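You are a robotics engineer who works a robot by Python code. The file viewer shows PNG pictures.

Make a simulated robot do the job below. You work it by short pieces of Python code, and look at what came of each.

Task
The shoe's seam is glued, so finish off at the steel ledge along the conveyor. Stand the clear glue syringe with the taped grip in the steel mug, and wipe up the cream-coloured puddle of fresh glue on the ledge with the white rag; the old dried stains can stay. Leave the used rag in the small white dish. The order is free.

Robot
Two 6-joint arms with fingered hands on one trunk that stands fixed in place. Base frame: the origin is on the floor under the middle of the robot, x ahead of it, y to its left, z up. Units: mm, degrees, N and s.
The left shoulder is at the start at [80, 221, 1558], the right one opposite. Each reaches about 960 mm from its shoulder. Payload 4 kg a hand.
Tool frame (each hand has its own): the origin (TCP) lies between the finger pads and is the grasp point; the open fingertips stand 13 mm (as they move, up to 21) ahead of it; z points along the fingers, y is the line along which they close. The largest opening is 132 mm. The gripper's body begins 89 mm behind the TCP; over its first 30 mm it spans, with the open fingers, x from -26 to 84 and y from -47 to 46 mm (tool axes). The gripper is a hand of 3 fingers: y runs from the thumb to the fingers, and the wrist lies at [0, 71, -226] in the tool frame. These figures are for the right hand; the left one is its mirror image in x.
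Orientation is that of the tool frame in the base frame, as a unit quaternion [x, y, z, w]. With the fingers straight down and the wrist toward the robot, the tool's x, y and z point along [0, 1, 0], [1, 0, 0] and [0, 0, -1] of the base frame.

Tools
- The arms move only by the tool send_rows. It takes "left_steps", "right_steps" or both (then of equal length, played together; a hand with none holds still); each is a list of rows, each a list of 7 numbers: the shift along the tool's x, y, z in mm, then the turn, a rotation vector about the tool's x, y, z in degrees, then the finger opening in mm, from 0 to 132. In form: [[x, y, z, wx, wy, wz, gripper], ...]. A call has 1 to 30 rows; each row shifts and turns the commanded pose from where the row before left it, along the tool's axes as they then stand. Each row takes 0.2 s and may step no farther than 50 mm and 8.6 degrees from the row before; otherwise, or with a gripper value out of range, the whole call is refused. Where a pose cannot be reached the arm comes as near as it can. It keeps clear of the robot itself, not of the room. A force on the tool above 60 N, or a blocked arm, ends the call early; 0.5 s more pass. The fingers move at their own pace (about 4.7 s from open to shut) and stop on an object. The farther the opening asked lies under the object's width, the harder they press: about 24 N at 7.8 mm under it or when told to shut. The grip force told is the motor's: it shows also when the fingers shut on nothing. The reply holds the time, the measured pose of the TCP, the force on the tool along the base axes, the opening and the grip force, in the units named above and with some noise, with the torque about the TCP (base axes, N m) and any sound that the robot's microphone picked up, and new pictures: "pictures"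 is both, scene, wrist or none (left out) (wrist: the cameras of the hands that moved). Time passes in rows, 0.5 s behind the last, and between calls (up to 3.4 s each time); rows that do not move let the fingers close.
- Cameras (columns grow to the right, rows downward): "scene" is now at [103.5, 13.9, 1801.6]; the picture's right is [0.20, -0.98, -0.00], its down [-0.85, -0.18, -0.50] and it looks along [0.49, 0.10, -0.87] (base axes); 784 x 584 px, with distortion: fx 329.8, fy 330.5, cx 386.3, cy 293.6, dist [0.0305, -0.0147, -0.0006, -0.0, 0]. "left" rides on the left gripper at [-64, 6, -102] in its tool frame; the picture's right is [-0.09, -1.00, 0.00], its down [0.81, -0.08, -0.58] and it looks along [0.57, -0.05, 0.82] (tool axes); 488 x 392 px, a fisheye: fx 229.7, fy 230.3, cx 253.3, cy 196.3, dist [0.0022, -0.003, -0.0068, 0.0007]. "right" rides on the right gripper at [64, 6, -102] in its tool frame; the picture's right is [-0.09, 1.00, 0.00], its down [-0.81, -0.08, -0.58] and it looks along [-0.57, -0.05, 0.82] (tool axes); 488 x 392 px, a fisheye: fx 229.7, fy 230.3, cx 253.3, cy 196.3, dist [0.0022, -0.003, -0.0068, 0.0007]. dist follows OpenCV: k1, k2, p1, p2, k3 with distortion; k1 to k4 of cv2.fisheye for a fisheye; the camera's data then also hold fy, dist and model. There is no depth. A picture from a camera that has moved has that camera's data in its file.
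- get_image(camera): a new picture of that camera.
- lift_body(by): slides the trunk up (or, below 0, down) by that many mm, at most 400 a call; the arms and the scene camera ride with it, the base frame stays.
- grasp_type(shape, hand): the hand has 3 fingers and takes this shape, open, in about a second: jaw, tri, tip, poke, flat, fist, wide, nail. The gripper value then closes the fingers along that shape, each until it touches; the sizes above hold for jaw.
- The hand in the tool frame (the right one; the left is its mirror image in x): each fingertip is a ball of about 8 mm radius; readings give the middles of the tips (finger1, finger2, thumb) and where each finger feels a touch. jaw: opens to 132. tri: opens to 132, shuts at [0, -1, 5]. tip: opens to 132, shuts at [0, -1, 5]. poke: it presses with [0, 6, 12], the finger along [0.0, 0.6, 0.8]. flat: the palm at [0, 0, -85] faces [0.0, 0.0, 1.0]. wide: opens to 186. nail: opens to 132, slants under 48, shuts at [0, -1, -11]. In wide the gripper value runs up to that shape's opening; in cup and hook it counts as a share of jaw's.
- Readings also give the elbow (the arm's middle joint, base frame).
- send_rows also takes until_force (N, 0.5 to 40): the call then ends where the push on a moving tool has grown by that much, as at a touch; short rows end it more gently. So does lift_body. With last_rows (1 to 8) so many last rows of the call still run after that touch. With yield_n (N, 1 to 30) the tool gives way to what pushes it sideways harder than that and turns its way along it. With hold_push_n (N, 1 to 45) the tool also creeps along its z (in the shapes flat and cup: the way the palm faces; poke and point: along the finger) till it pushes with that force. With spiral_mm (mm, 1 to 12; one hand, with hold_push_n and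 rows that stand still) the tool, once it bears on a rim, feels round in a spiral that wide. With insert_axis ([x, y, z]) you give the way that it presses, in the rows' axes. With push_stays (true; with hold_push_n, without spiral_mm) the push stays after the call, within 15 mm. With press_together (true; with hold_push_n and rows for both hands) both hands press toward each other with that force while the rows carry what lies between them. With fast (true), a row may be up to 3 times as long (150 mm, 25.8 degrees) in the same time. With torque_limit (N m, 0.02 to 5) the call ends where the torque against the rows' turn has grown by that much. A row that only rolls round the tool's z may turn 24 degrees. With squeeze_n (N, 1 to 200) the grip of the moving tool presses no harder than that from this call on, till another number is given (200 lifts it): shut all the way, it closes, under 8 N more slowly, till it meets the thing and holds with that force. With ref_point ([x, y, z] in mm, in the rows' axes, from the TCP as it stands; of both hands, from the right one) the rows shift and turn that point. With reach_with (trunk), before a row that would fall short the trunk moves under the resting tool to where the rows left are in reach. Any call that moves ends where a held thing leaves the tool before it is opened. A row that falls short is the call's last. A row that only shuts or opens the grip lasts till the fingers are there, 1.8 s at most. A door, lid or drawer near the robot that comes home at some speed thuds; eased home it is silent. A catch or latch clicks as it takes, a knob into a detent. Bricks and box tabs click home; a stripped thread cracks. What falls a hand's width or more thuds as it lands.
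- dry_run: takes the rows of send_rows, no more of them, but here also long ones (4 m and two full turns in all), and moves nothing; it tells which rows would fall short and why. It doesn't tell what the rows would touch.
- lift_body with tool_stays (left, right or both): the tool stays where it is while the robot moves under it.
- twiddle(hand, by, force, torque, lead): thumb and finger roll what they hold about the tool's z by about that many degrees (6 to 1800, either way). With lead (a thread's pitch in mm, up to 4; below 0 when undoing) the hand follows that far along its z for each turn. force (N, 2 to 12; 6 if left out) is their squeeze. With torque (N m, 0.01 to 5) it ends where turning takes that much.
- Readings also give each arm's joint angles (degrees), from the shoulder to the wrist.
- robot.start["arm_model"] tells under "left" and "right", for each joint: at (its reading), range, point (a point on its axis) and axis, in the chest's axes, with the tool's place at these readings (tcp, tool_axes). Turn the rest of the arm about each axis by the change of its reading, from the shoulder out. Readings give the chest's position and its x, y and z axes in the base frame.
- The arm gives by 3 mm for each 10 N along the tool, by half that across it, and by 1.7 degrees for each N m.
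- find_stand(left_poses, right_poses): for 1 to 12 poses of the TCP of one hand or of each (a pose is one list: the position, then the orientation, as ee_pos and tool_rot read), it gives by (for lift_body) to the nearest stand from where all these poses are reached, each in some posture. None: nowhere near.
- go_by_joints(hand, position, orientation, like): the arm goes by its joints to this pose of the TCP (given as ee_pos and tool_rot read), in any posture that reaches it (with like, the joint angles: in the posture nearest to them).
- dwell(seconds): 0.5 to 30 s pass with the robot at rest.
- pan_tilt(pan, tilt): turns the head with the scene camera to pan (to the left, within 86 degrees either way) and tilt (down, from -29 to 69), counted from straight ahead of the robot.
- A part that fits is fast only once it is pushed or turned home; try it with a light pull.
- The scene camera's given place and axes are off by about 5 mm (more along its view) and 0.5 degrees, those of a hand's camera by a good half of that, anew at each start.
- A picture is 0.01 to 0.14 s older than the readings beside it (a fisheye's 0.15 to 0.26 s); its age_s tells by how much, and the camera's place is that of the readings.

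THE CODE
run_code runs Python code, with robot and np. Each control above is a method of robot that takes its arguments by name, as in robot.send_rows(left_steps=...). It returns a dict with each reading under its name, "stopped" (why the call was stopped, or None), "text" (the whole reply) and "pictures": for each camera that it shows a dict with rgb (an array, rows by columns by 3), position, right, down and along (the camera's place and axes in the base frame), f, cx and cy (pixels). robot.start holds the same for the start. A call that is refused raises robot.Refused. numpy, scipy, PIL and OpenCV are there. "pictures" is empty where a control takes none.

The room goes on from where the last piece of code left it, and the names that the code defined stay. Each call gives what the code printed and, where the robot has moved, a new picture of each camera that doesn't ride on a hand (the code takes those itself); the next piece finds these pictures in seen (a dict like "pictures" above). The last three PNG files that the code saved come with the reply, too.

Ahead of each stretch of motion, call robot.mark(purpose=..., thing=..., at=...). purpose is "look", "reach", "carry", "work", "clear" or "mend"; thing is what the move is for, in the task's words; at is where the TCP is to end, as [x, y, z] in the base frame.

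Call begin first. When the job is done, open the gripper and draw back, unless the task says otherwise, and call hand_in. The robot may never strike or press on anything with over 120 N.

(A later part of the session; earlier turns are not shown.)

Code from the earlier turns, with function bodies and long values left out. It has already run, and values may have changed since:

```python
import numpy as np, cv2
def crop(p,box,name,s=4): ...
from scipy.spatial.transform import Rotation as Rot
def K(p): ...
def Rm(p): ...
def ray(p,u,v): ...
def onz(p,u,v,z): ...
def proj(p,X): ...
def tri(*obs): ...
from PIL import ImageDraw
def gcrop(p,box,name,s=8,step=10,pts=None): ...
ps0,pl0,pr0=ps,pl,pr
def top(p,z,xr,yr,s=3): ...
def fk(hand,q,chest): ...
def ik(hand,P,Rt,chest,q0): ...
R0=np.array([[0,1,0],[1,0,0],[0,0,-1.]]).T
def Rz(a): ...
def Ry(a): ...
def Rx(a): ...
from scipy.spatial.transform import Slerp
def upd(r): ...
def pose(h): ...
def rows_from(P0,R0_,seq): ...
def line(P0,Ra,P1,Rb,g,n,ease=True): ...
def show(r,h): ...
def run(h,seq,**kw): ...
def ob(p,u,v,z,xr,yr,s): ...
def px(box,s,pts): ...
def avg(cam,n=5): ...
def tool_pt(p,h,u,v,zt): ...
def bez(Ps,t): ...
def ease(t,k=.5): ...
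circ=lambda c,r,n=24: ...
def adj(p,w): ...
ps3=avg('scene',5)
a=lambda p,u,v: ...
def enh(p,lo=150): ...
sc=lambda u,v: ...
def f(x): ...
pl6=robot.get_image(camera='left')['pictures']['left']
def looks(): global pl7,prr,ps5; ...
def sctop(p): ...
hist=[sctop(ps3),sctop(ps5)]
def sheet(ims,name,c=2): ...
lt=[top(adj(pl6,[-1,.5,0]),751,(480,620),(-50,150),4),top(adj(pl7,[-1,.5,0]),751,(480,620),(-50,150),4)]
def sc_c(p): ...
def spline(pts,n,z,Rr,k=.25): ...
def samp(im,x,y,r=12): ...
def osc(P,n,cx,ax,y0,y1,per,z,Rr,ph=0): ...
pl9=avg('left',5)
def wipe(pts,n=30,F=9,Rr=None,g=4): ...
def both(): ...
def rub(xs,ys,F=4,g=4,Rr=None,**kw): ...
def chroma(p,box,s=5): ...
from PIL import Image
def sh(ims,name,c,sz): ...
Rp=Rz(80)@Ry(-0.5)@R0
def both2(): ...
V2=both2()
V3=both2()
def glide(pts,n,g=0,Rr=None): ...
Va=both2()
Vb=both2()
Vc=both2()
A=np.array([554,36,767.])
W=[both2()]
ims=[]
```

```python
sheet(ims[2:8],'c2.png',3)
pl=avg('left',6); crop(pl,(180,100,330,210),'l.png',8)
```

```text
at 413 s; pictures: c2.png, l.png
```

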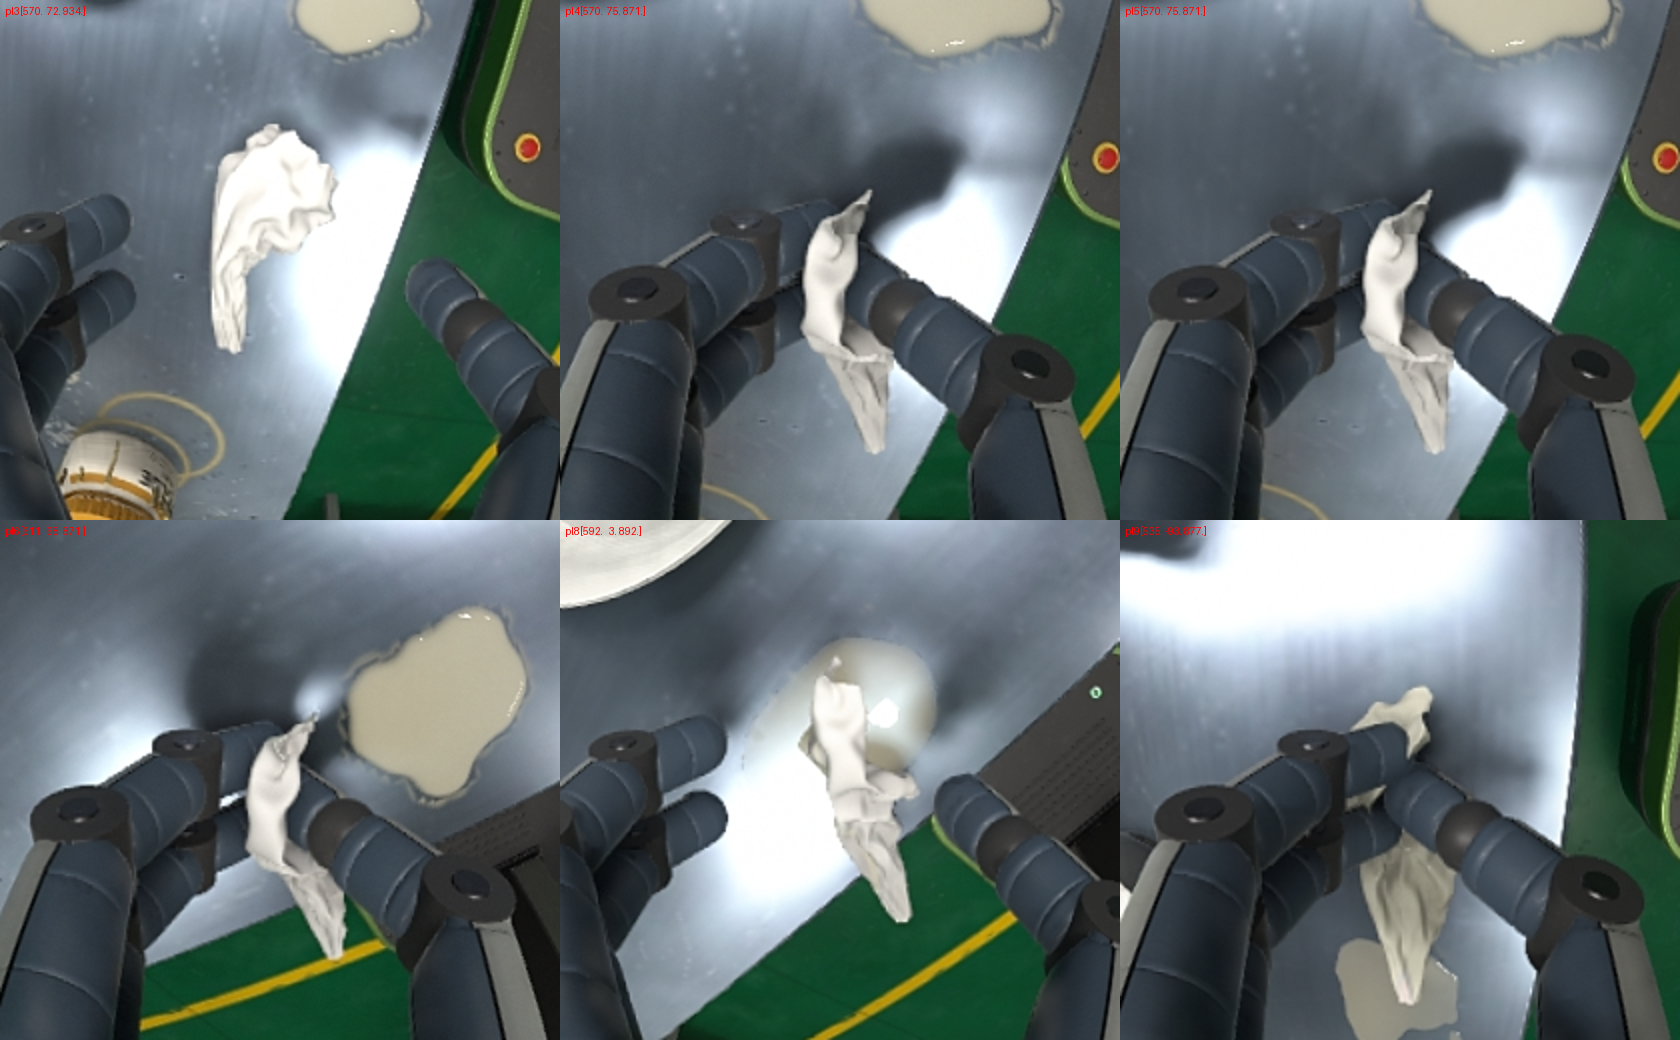

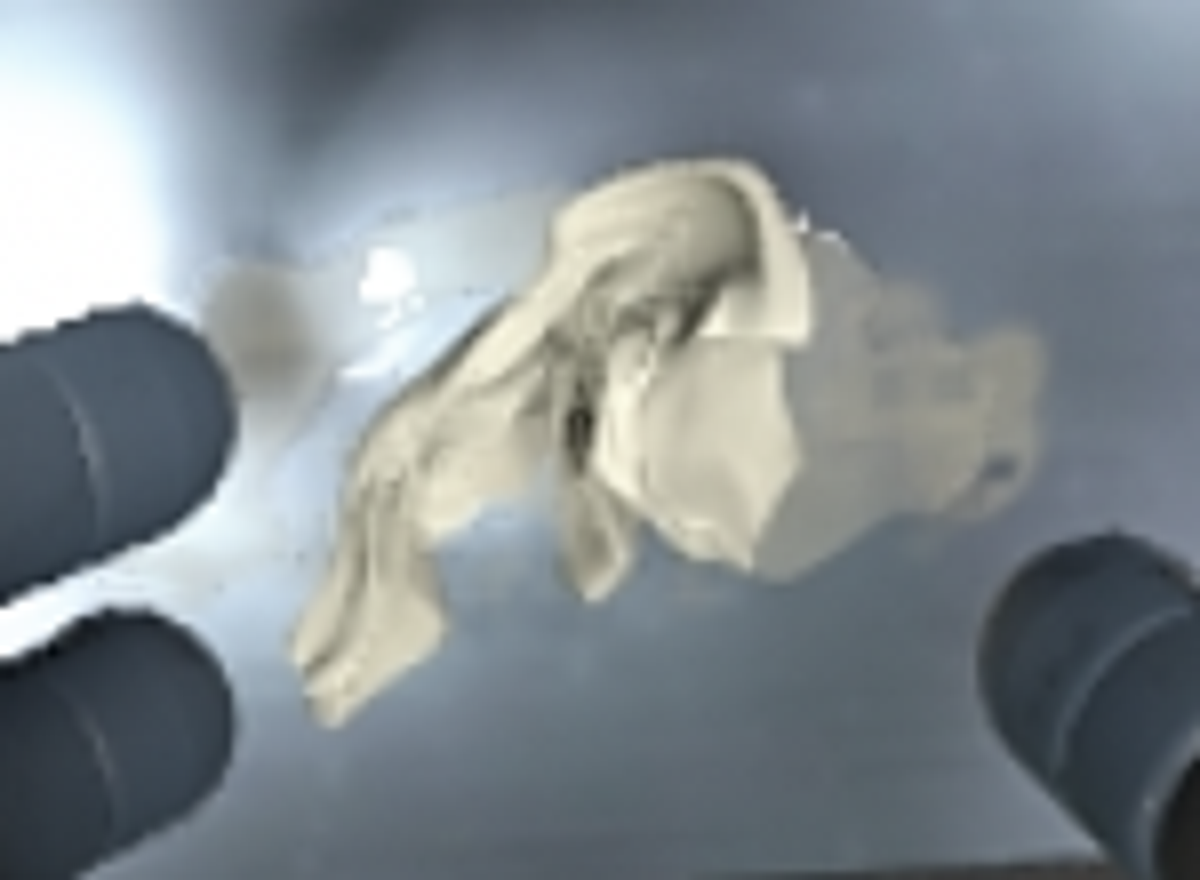

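```python
def col(im,xr,yr,s,x,y,h=4):
    a=np.array(im).astype(float);u=int((yr[1]-y)*s);v=int((xr[1]-x)*s);k=int(h*s)
    return np.median(a[v-k:v+k,u-k:u+k].reshape(-1,3),0)
for i,im in enumerate(hist):
    print(i,col(im,(480,620),(-50,150),4,554,34),col(im,(480,620),(-50,150),4,584,34),col(im,(480,620),(-50,150),4,513,30))
for nm,V in (('V2',V2),('V3',V3),('Vc',Vc)):
    print(nm,col(V[1],(500,600),(-30,130),5,554,34),col(V[1],(500,600),(-30,130),5,584,34),col(V[1],(500,600),(-30,130),5,513,30))
print('left')
for i,im in enumerate(lt):
    print(i,col(im,(480,620),(-50,150),4,556,42),col(im,(480,620),(-50,150),4,584,42),col(im,(480,620),(-50,150),4,516,36))
for nm,V in (('V2',V2),('V3',V3),('Vc',Vc)):
    print(nm,col(V[0],(500,600),(-30,130),5,554,34),col(V[0],(500,600),(-30,130),5,584,34),col(V[0],(500,600),(-30,130),5,525,25))
```

```text
0 [194. 191. 167.] [103. 114. 126.] [146. 159. 172.]
1 [171. 167. 145.] [54. 59. 65.] [72. 81. 89.]
2 [176. 176. 160.] [ 97. 108. 119.] [145. 159. 173.]
3 [173. 173. 158.] [ 97. 107. 118.] [145. 159. 171.]
4 [169. 171. 158.] [ 97.5 107.5 119. ] [144. 159. 171.]
5 [60. 65. 58.] [40. 51. 30.] [72. 80. 87.]
6 [165. 167. 157.] [ 97. 107. 118.] [144. 158. 171.]
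7 [162. 166. 156.] [ 97. 108. 119.] [144. 158. 171.]
8 [158. 161. 150.] [ 93. 101. 109.] [108. 120. 131.]
9 [150. 152. 143.] [ 97. 108. 118.] [73. 82. 90.]
10 [157. 161. 153.] [ 98. 108. 119.] [144. 159. 172.]
11 [159. 162. 153.] [ 99. 109. 120.] [144. 158. 171.]
12 [160. 164. 154.] [ 99. 110. 121.] [145. 159. 172.]
V2 [153. 158. 151.] [ 96. 107. 117.] [146. 160. 172.]
V3 [153. 157. 151.] [ 96. 106. 116.] [147. 160. 173.]
Vc [151. 156. 151.] [ 98. 108. 119.] [146. 159. 173.]
left
0 [187. 180. 156.] [107. 118. 133.] [ 93. 102. 111.]
1 [164. 160. 141.] [120. 131. 147.] [ 99. 109. 118.]
2 [175. 171. 151.] [118. 129. 145.] [103. 114. 123.]
3 [158. 155. 138.] [117. 128. 145.] [102. 112. 122.]
4 [49. 58. 67.] [37. 45. 52.] [57. 68. 80.]
5 [170. 170. 160.] [120.5 132.  150. ] [129. 145. 159.]
6 [187. 195. 192.] [179. 192. 214.] [121. 135. 149.]
7 [131. 131. 120.] [33. 37. 39.] [170. 188. 201.]
8 [170. 175. 173.] [224.  239.5 254. ] [100. 113. 123.]
9 [167. 170. 165.] [227.5 241.  254. ] [ 97. 108. 118.]
10 [175. 180. 177.] [0. 0. 0.] [103. 114. 125.]
V2 [156. 157. 150.] [127. 136. 153.] [194. 205. 220.]
V3 [147. 148. 140.] [137. 149. 165.] [164. 174. 188.]
Vc [139. 141. 137.] [121.5 131.  146. ] [177. 188. 202.]
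at 413 s; pictures: none, as the robot has not moved
```

```python
def chmap(rgb):
    a=cv2.GaussianBlur(rgb.astype(np.float32),(0,0),1.0)
    c=(a[...,0]-a[...,2])/np.maximum(a[...,0],1)
    m=cv2.applyColorMap(np.clip(c/0.25*255,0,255).astype(np.uint8),cv2.COLORMAP_JET)[...,::-1]
    return m,c
pl=avg('left',12)
out=[]
for p,box in ((pl6,(200,90,400,290)),(pl9,(180,100,380,300)),(pl,(160,60,360,260))):
    m,c=chmap(p['rgb'])
    out.append(Image.fromarray(p['rgb']).crop(box).resize((600,600),Image.BICUBIC))
    out.append(Image.fromarray(np.ascontiguousarray(m)).crop(box).resize((600,600),Image.BICUBIC))
sheet(out[0::2]+out[1::2],'c3.png',3)
out=[]
for im in (lt[3],lt[4],lt[6],lt[8],lt[9],lt[10]):
    m,c=chmap(np.array(im)); out.append(Image.fromarray(np.ascontiguousarray(m)).resize((600,420)))
sheet(out,'c4.png',3)
```

```text
at 413 s; pictures: c3.png, c4.png
```

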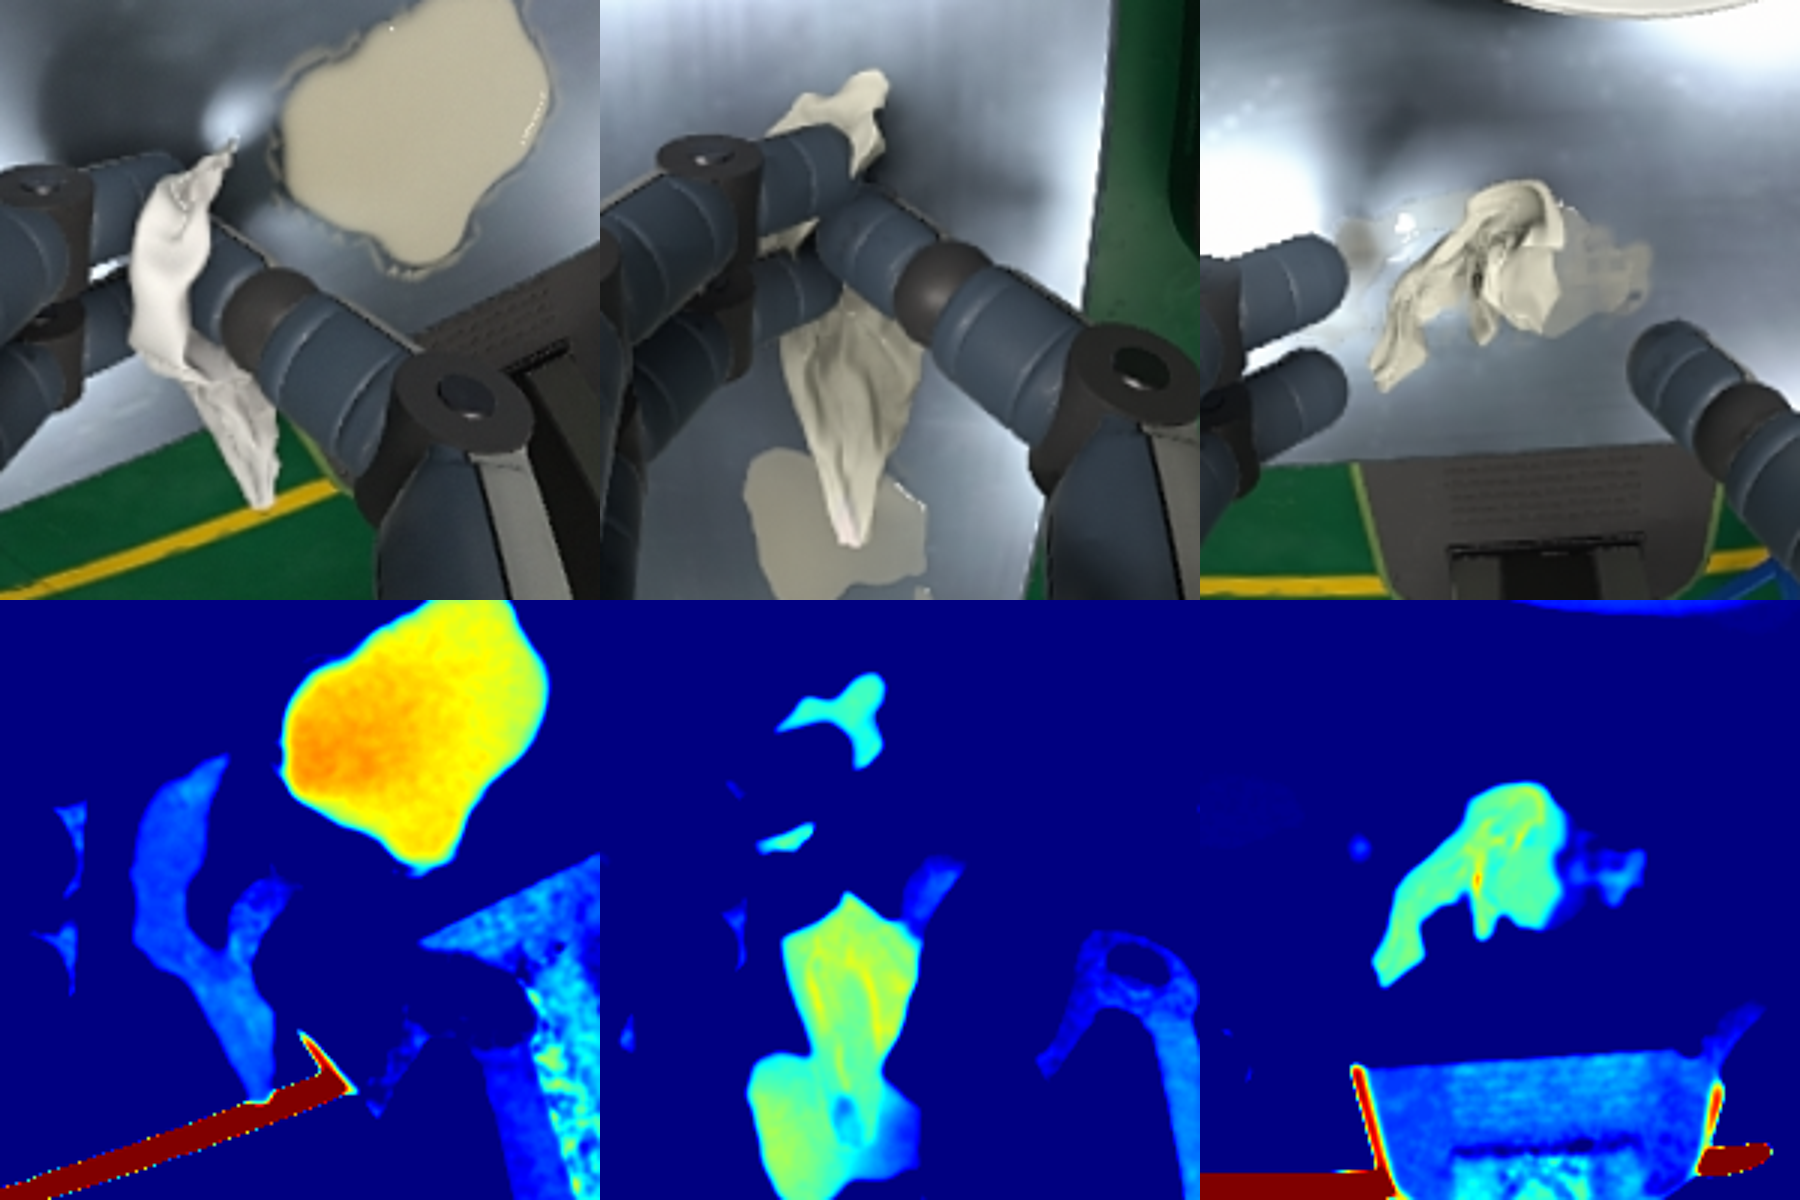

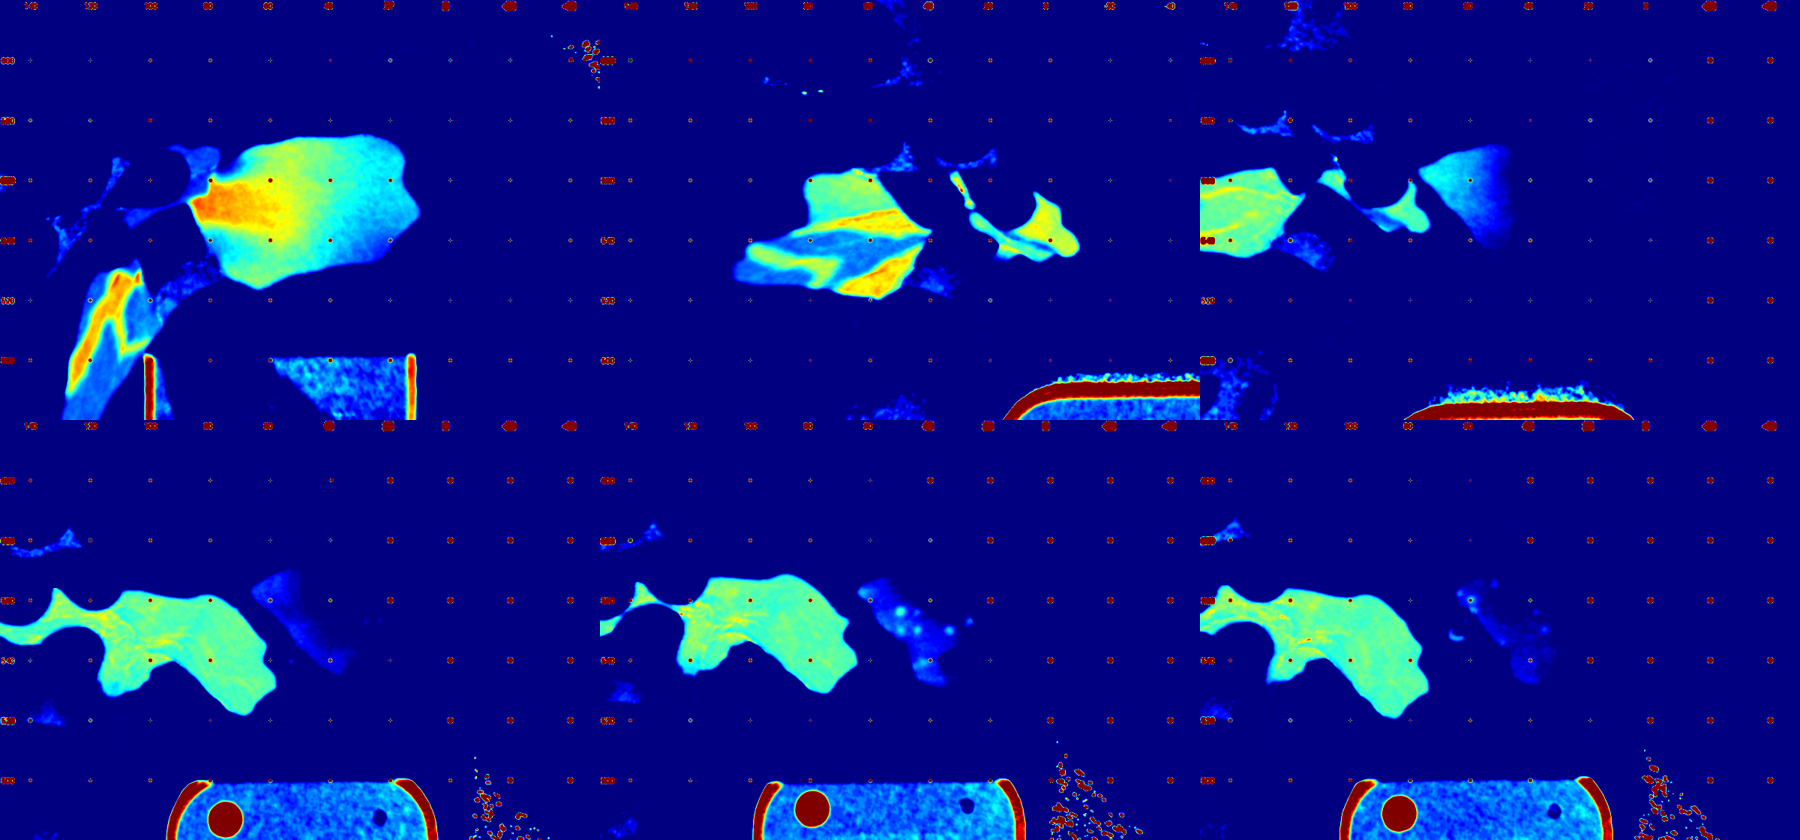

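```python
import matplotlib
```

```text
Traceback (most recent call last):
  File "code76", line 1, in <module>
    import matplotlib
ModuleNotFoundError: No module named 'matplotlib'
at 413 s; pictures: none, as the robot has not moved
```

```python
def tab(rgb,box,name):
    a=cv2.GaussianBlur(rgb.astype(np.float32),(0,0),0.8)[box[1]:box[3],box[0]:box[2]].reshape(-1,3)
    c=(a[:,0]-a[:,2])/np.maximum(a[:,0],1);s=name.ljust(8)
    for lo in range(120,230,15):
        m=(a[:,0]>=lo)&(a[:,0]<lo+15)&(c>0.03)
        s+=' %d:%s'%(lo,('%.3f/%.3f'%(np.percentile(c[m],50),np.percentile(c[m],92))) if m.sum()>15 else '   -/-     ')
    print(s)
tab(np.array(lt[3]),(70,350,220,560),'lt3')
tab(np.array(lt[4]),(170,310,440,400),'lt4')
tab(np.array(lt[5]),(0,230,130,400),'lt5')
tab(np.array(lt[6]),(0,220,140,350),'lt6')
tab(np.array(lt[8]),(130,220,370,400),'lt8')
tab(np.array(lt[9]),(130,200,350,370),'lt9')
tab(np.array(lt[10]),(70,220,310,400),'lt10')
tab(pl['rgb'],(215,120,278,190),'now')
tab(pl6['rgb'],(290,100,380,175),'puddle')
tab(pl6['rgb'],(240,140,280,240),'white')
sheet([lt[3],lt[4],lt[5],lt[6]],'c5.png',2)
```

```text
lt3      120:0.068/0.135 135:0.067/0.124 150:0.065/0.137 165:0.093/0.174 180:0.087/0.179 195:0.070/0.175 210:0.059/0.157 225:0.159/0.597
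lt4      120:0.077/0.161 135:0.111/0.167 150:0.071/0.150 165:0.083/0.139 180:0.060/0.125 195:0.099/0.131 210:0.053/0.064 225:   -/-     
lt5      120:0.158/0.196 135:0.157/0.182 150:0.157/0.173 165:0.148/0.161 180:0.144/0.152 195:0.143/0.550 210:0.333/0.688 225:   -/-     
lt6      120:0.120/0.155 135:0.127/0.152 150:0.123/0.140 165:0.120/0.129 180:0.118/0.126 195:0.118/0.519 210:0.592/0.679 225:   -/-     
lt8      120:0.122/0.140 135:0.120/0.133 150:0.115/0.128 165:0.116/0.125 180:0.115/0.125 195:0.115/0.123 210:0.115/0.121 225:0.111/0.116
lt9      120:0.125/0.138 135:0.120/0.131 150:0.114/0.127 165:0.114/0.123 180:0.115/0.124 195:0.115/0.122 210:0.113/0.118 225:0.110/0.114
lt10     120:0.123/0.136 135:0.121/0.131 150:0.117/0.126 165:0.115/0.123 180:0.115/0.125 195:0.115/0.123 210:0.114/0.121 225:0.109/0.116
now      120:0.131/0.142 135:0.122/0.133 150:0.118/0.129 165:0.115/0.123 180:0.113/0.120 195:0.112/0.120 210:0.110/0.117 225:0.106/0.110
puddle   120:0.070/0.127 135:0.092/0.152 150:0.119/0.168 165:0.157/0.178 180:0.162/0.178 195:0.126/0.133 210:   -/-      225:   -/-     
white    120:0.050/0.057 135:0.044/0.053 150:0.045/0.068 165:0.051/0.062 180:0.052/0.063 195:0.051/0.058 210:0.047/0.052 225:0.047/0.050
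at 413 s; pictures: c5.png
```

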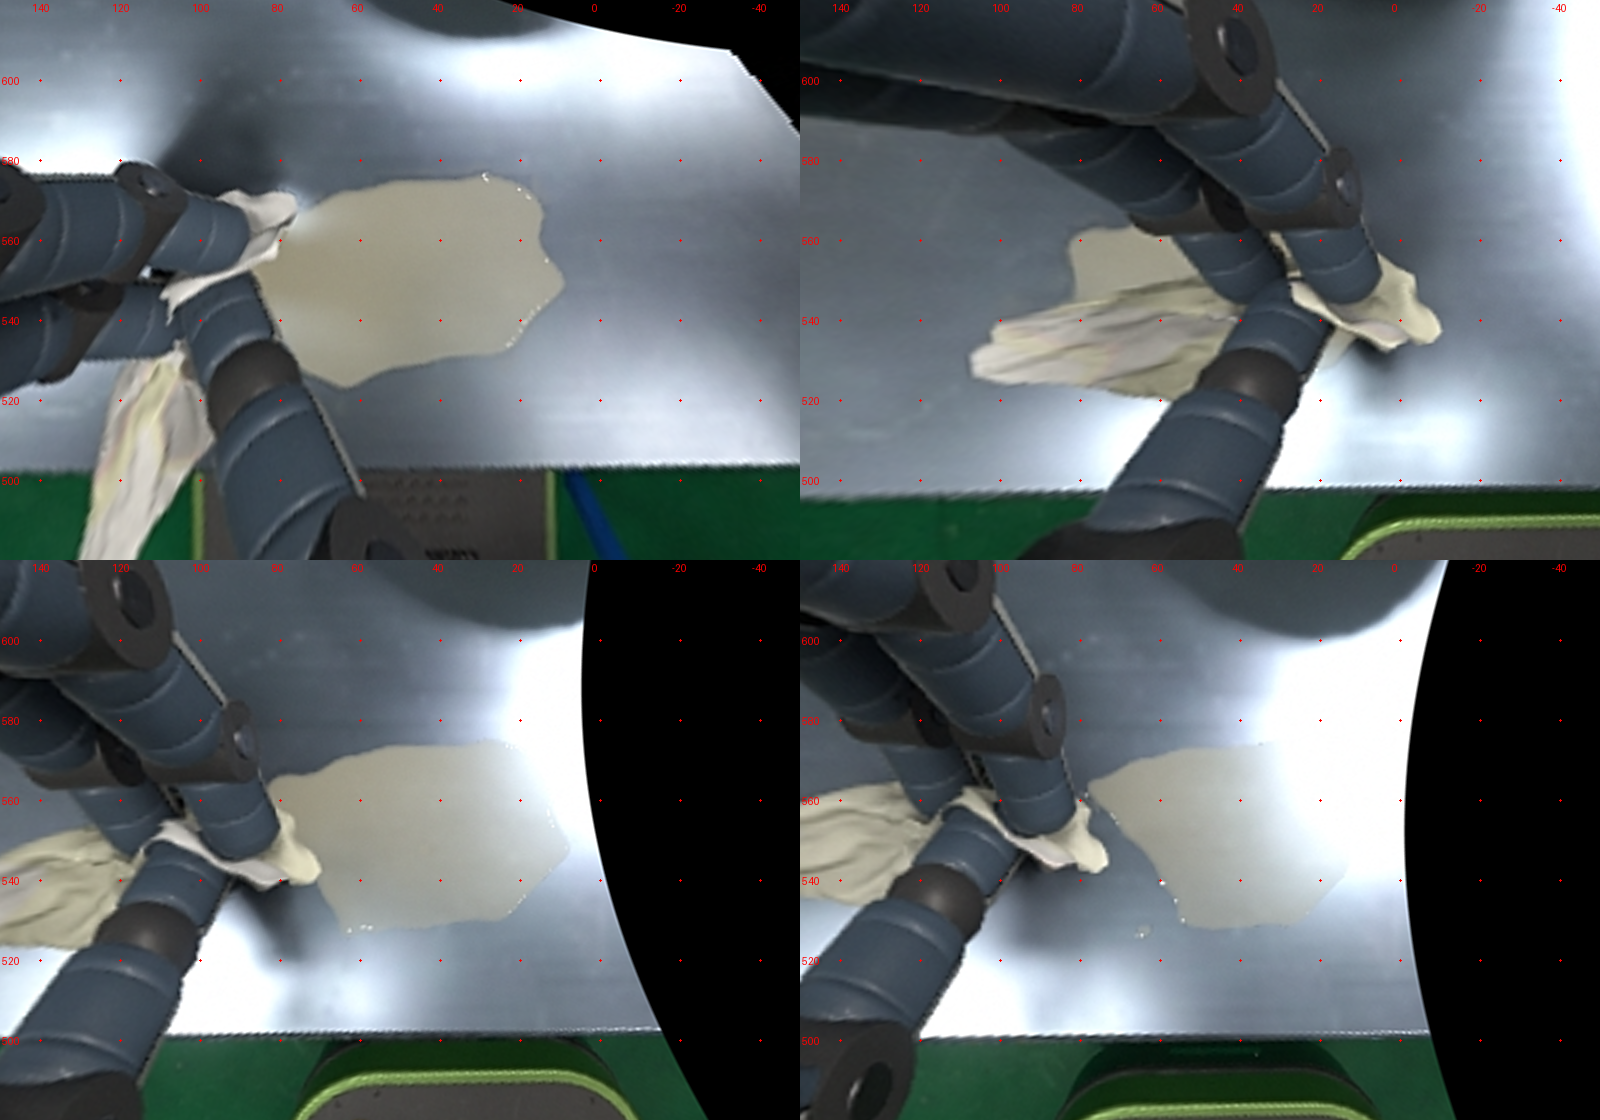

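```python
robot.mark(purpose='reach',thing='white rag',at=[554,36,765.5])
P,R=pose('left')
A=np.array([554,36.5,765.5])
seq=[(p,Rq,g) for (p,Rq,_),g in zip(line(P,R,A,Rp,14,5),(40,30,20,14,14))]+[(A,Rp,14),(A,Rp,0)]
r=run('left',seq,squeeze_n=6)
Va=both2()
robot.mark(purpose='work',thing='wipe the glue with the white rag',at=[564,70,766.5])
Rt=Rot.from_rotvec(np.radians(6)*np.array([-0.64,-0.77,0])).as_matrix()@Rp
r=glide([(560,45,766.5),(564,60,766.5),(562,78,766.5),(562,50,766.5),(566,15,766.5)],30,Rr=Rt)
Vb=both2()
sheet(Va+Vb,'b.png',2)
pr=avg('right',3); gcrop(pr,(30,170,190,330),'r.png',6)
```

```text
stopped None t 415.4
  left_ee_pos [554.7, 36.5, 765.6]
  left_tool_rot [0.087, 0.996, 0.006, 0.001]
  left_ft_force [0.0, 0.0, -0.2]
  left_mean force [-0.15, -0.28, -0.02]
  left_ft_torque [-0.03, 0.01, -0.01]
  left_grip_width 10.5
  left_grip_force 6.4
  left_shape jaw
  left_fingertips [[-11.9, 10.2, 4.5], [12.8, 10.3, 4.1], [0.3, -9.6, 1.3]]
  left_joint angles [-13.5, 20.4, 0.0, 60.4, 40.0, -80.5, 86.7]
  left_elbow [241.8, 181.1, 1083.9]
  left joints allow a turn about the tool's z of [120.0, -70.0]
  chest [2.2, -1.8, 1422.6]
["left joints allow a turn about the tool's z of: [120.0, -70.0]"]
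None 422.1 [566.3, 13.7, 767.0] [0.8, 0.7, -0.5] None 1.2
at 422 s; pictures: scene, b.png, r.png
```

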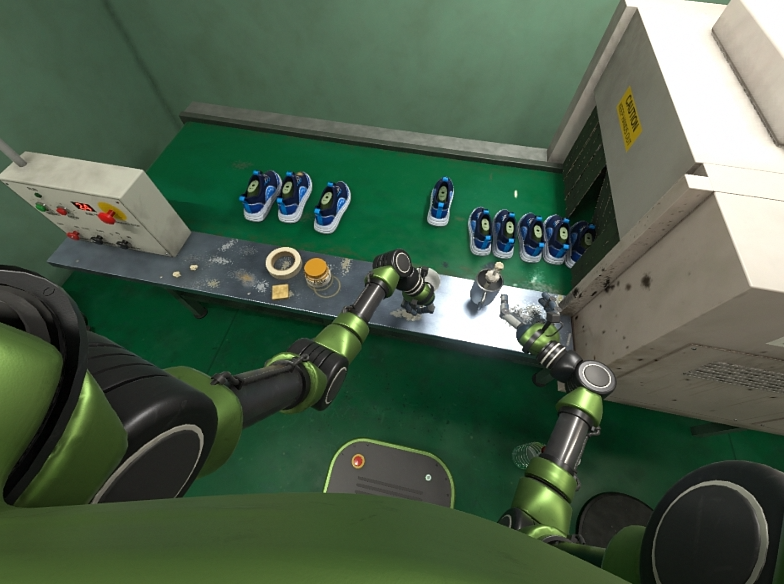

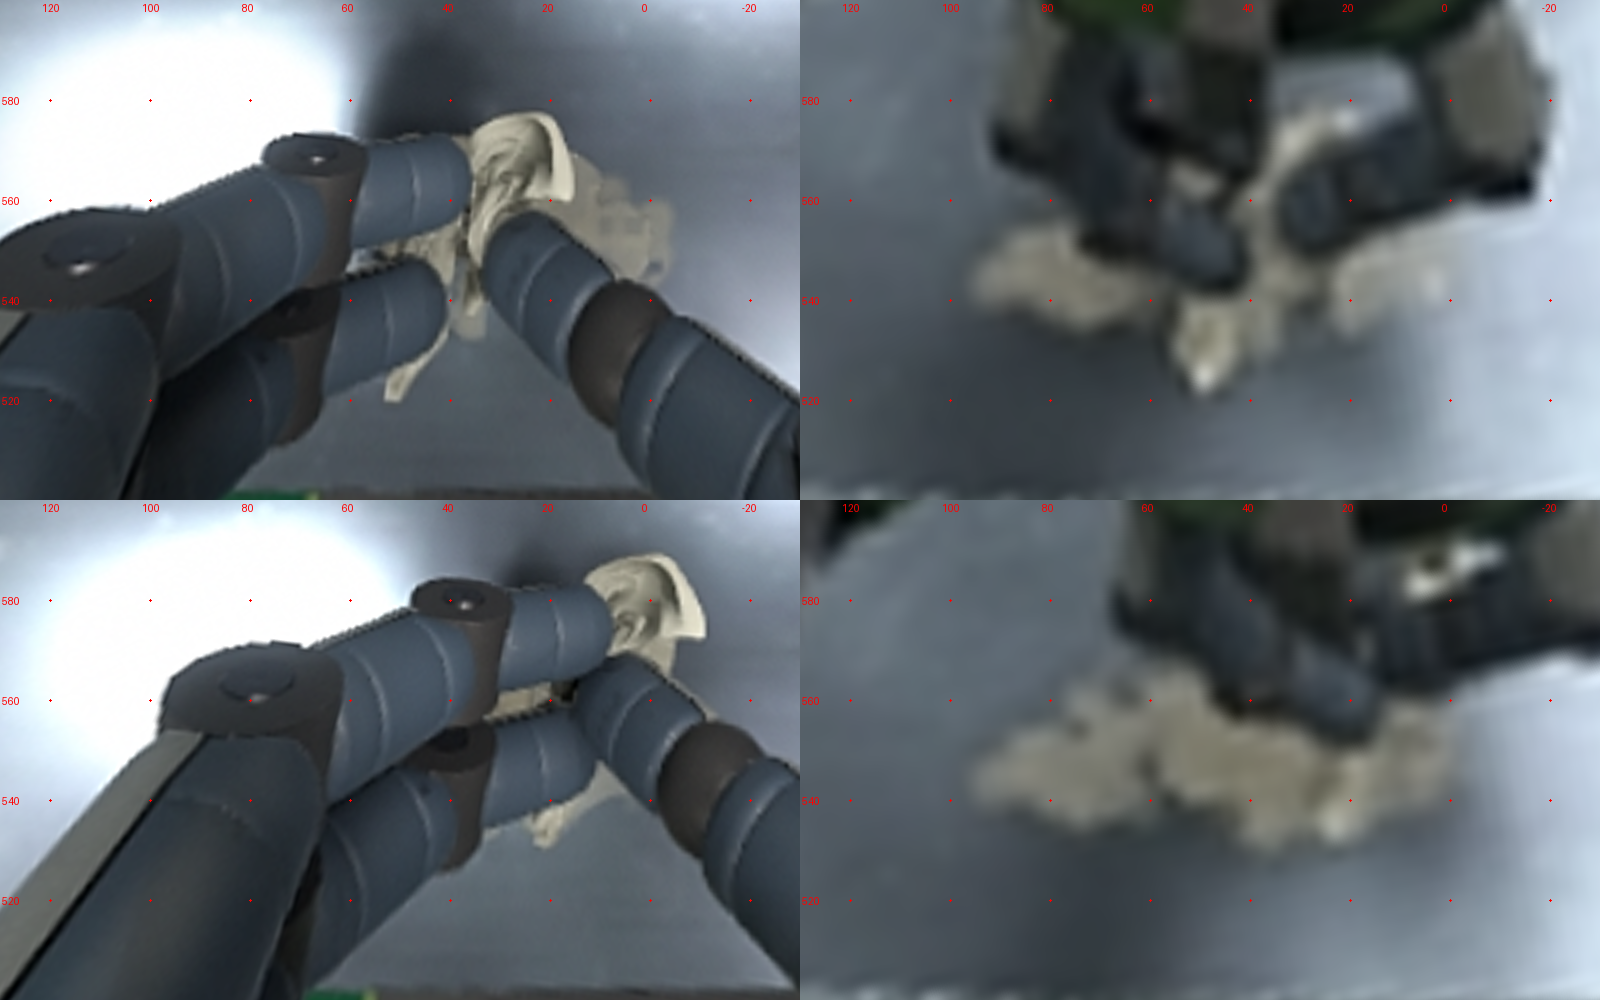

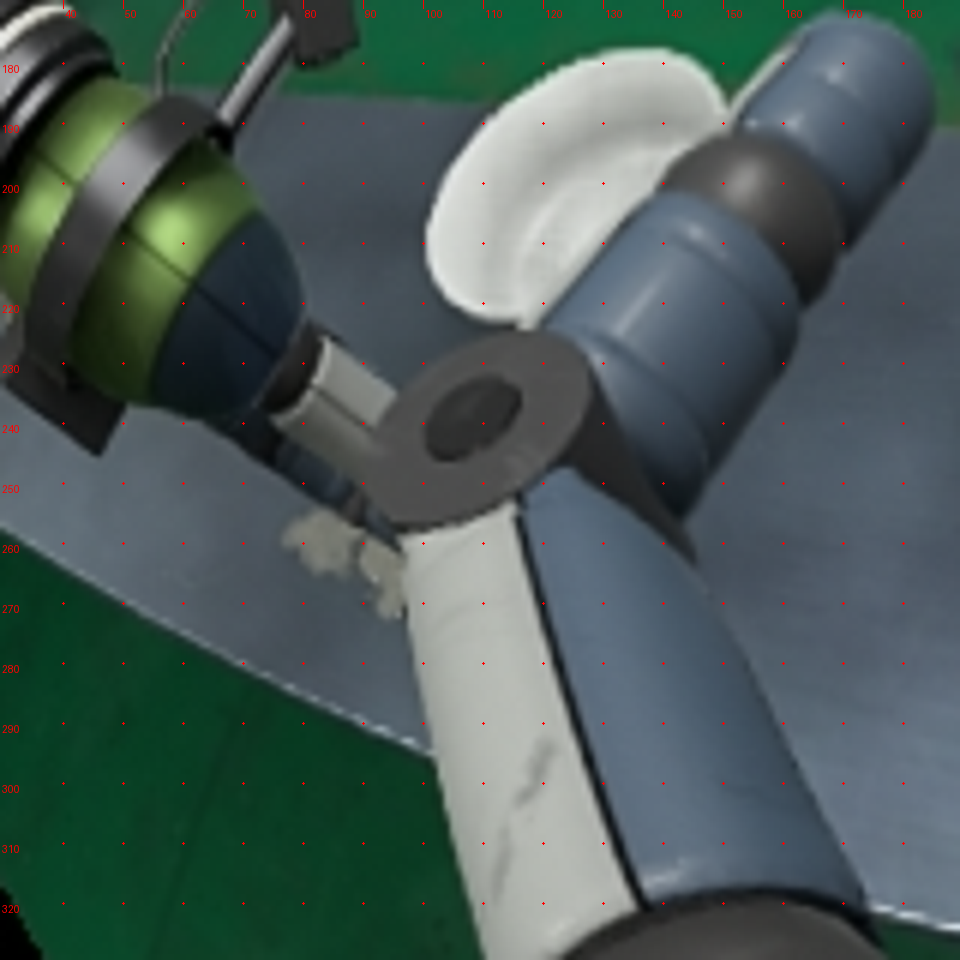

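```python
robot.mark(purpose='carry',thing='white rag to the small white dish',at=[668,7,785])
P,R=pose('left')
Rd=Rot.from_rotvec(np.radians(3)*np.array([-0.4,-0.92,0])).as_matrix()@Rz(110)@R0
pts=[P,P+[0,0,45],np.array([600,10,812.]),np.array([668,7,820.]),np.array([668,7,785.])]
sl=Slerp([0,1],Rot.from_matrix([R,Rd]))
n=12
seq=[]
for i in range(1,n+1):
    t=i/n;t=0.5*t+0.5*t*t*(3-2*t)
    seq.append((bez(pts,t),sl(min(t,1)).as_matrix(),0))
print(np.round([s[0] for s in seq]))
print(robot.dry_run(left_steps=rows_from(P,R,seq+line(seq[-1][0],Rd,[668,7,762],Rd,0,2)))['text'])
```

```text
[[567.  14. 776.]
 [569.  13. 785.]
 [574.  13. 794.]
 [583.  12. 801.]
 [596.  11. 807.]
 [611.  10. 810.]
 [627.   9. 810.]
 [642.   8. 808.]
 [654.   8. 804.]
 [663.   7. 798.]
 [667.   7. 792.]
 [668.   7. 785.]]
every row is in reach
left fingertips at the last pose, as now bent (base frame): [[677.0, 19.0, 757.0], [654.0, 10.0, 756.0], [669.0, 3.0, 759.0]]
at 422 s; pictures: scene
```

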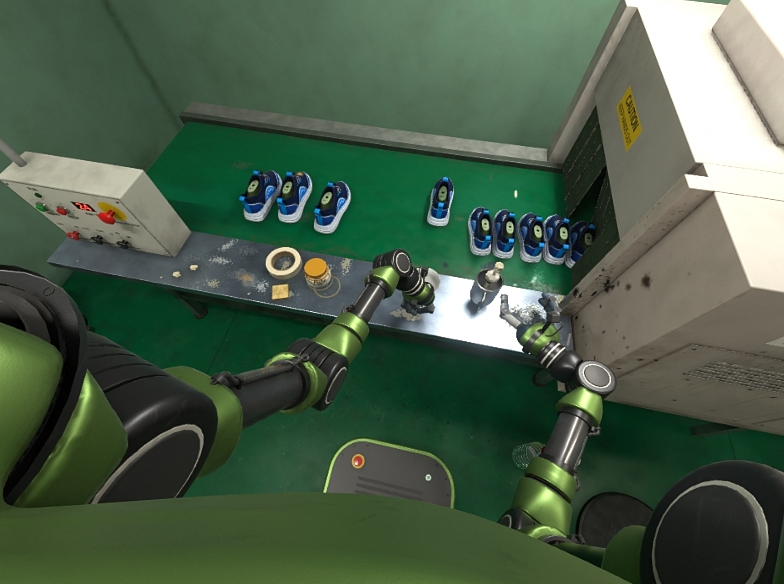

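```python
pts=[P,P+[0,0,50],np.array([605,10,820.]),np.array([672,8,832.]),np.array([670,8,788.])]
seq=[]
for i in range(1,n+1):
    t=i/n;t=0.5*t+0.5*t*t*(3-2*t)
    seq.append((bez(pts,t),sl(min(t,1)).as_matrix(),0))
r=run('left',seq)
pd0=avg('left',4); crop(pd0,(60,20,440,330),'l.png',3)
sd0=avg('scene',4)
sheet([top(adj(pd0,[-1,.5,0]),751,(500,600),(-30,130),5),top(sc_c(sd0),750,(500,600),(-30,130),5)],'b.png',2)
pr=avg('right',3); gcrop(pr,(30,150,190,310),'r.png',6)
```

```text
stopped None t 424.9
  left_ee_pos [669.1, 8.7, 787.1]
  left_tool_rot [-0.174, 0.984, -0.015, 0.023]
  left_ft_force [0.1, 1.4, -0.1]
  left_ft_torque [-0.01, 0.0, 0.02]
  left_grip_width 1.2
  left_grip_force 6.0
  left_shape jaw
  left_fingertips [[-11.9, 6.7, 3.5], [12.2, 5.9, 4.1], [-0.1, -4.9, 1.9]]
  left_joint angles [-14.2, 36.1, 0.0, 37.9, 42.0, -53.6, 103.9]
  left_elbow [323.6, 157.5, 1139.8]
  left joints allow a turn about the tool's z of [20.0, -40.0]
  chest [3.8, -1.1, 1421.5]
["left joints allow a turn about the tool's z of: [20.0, -40.0]"]
at 425 s; pictures: scene, l.png, b.png, r.png
```

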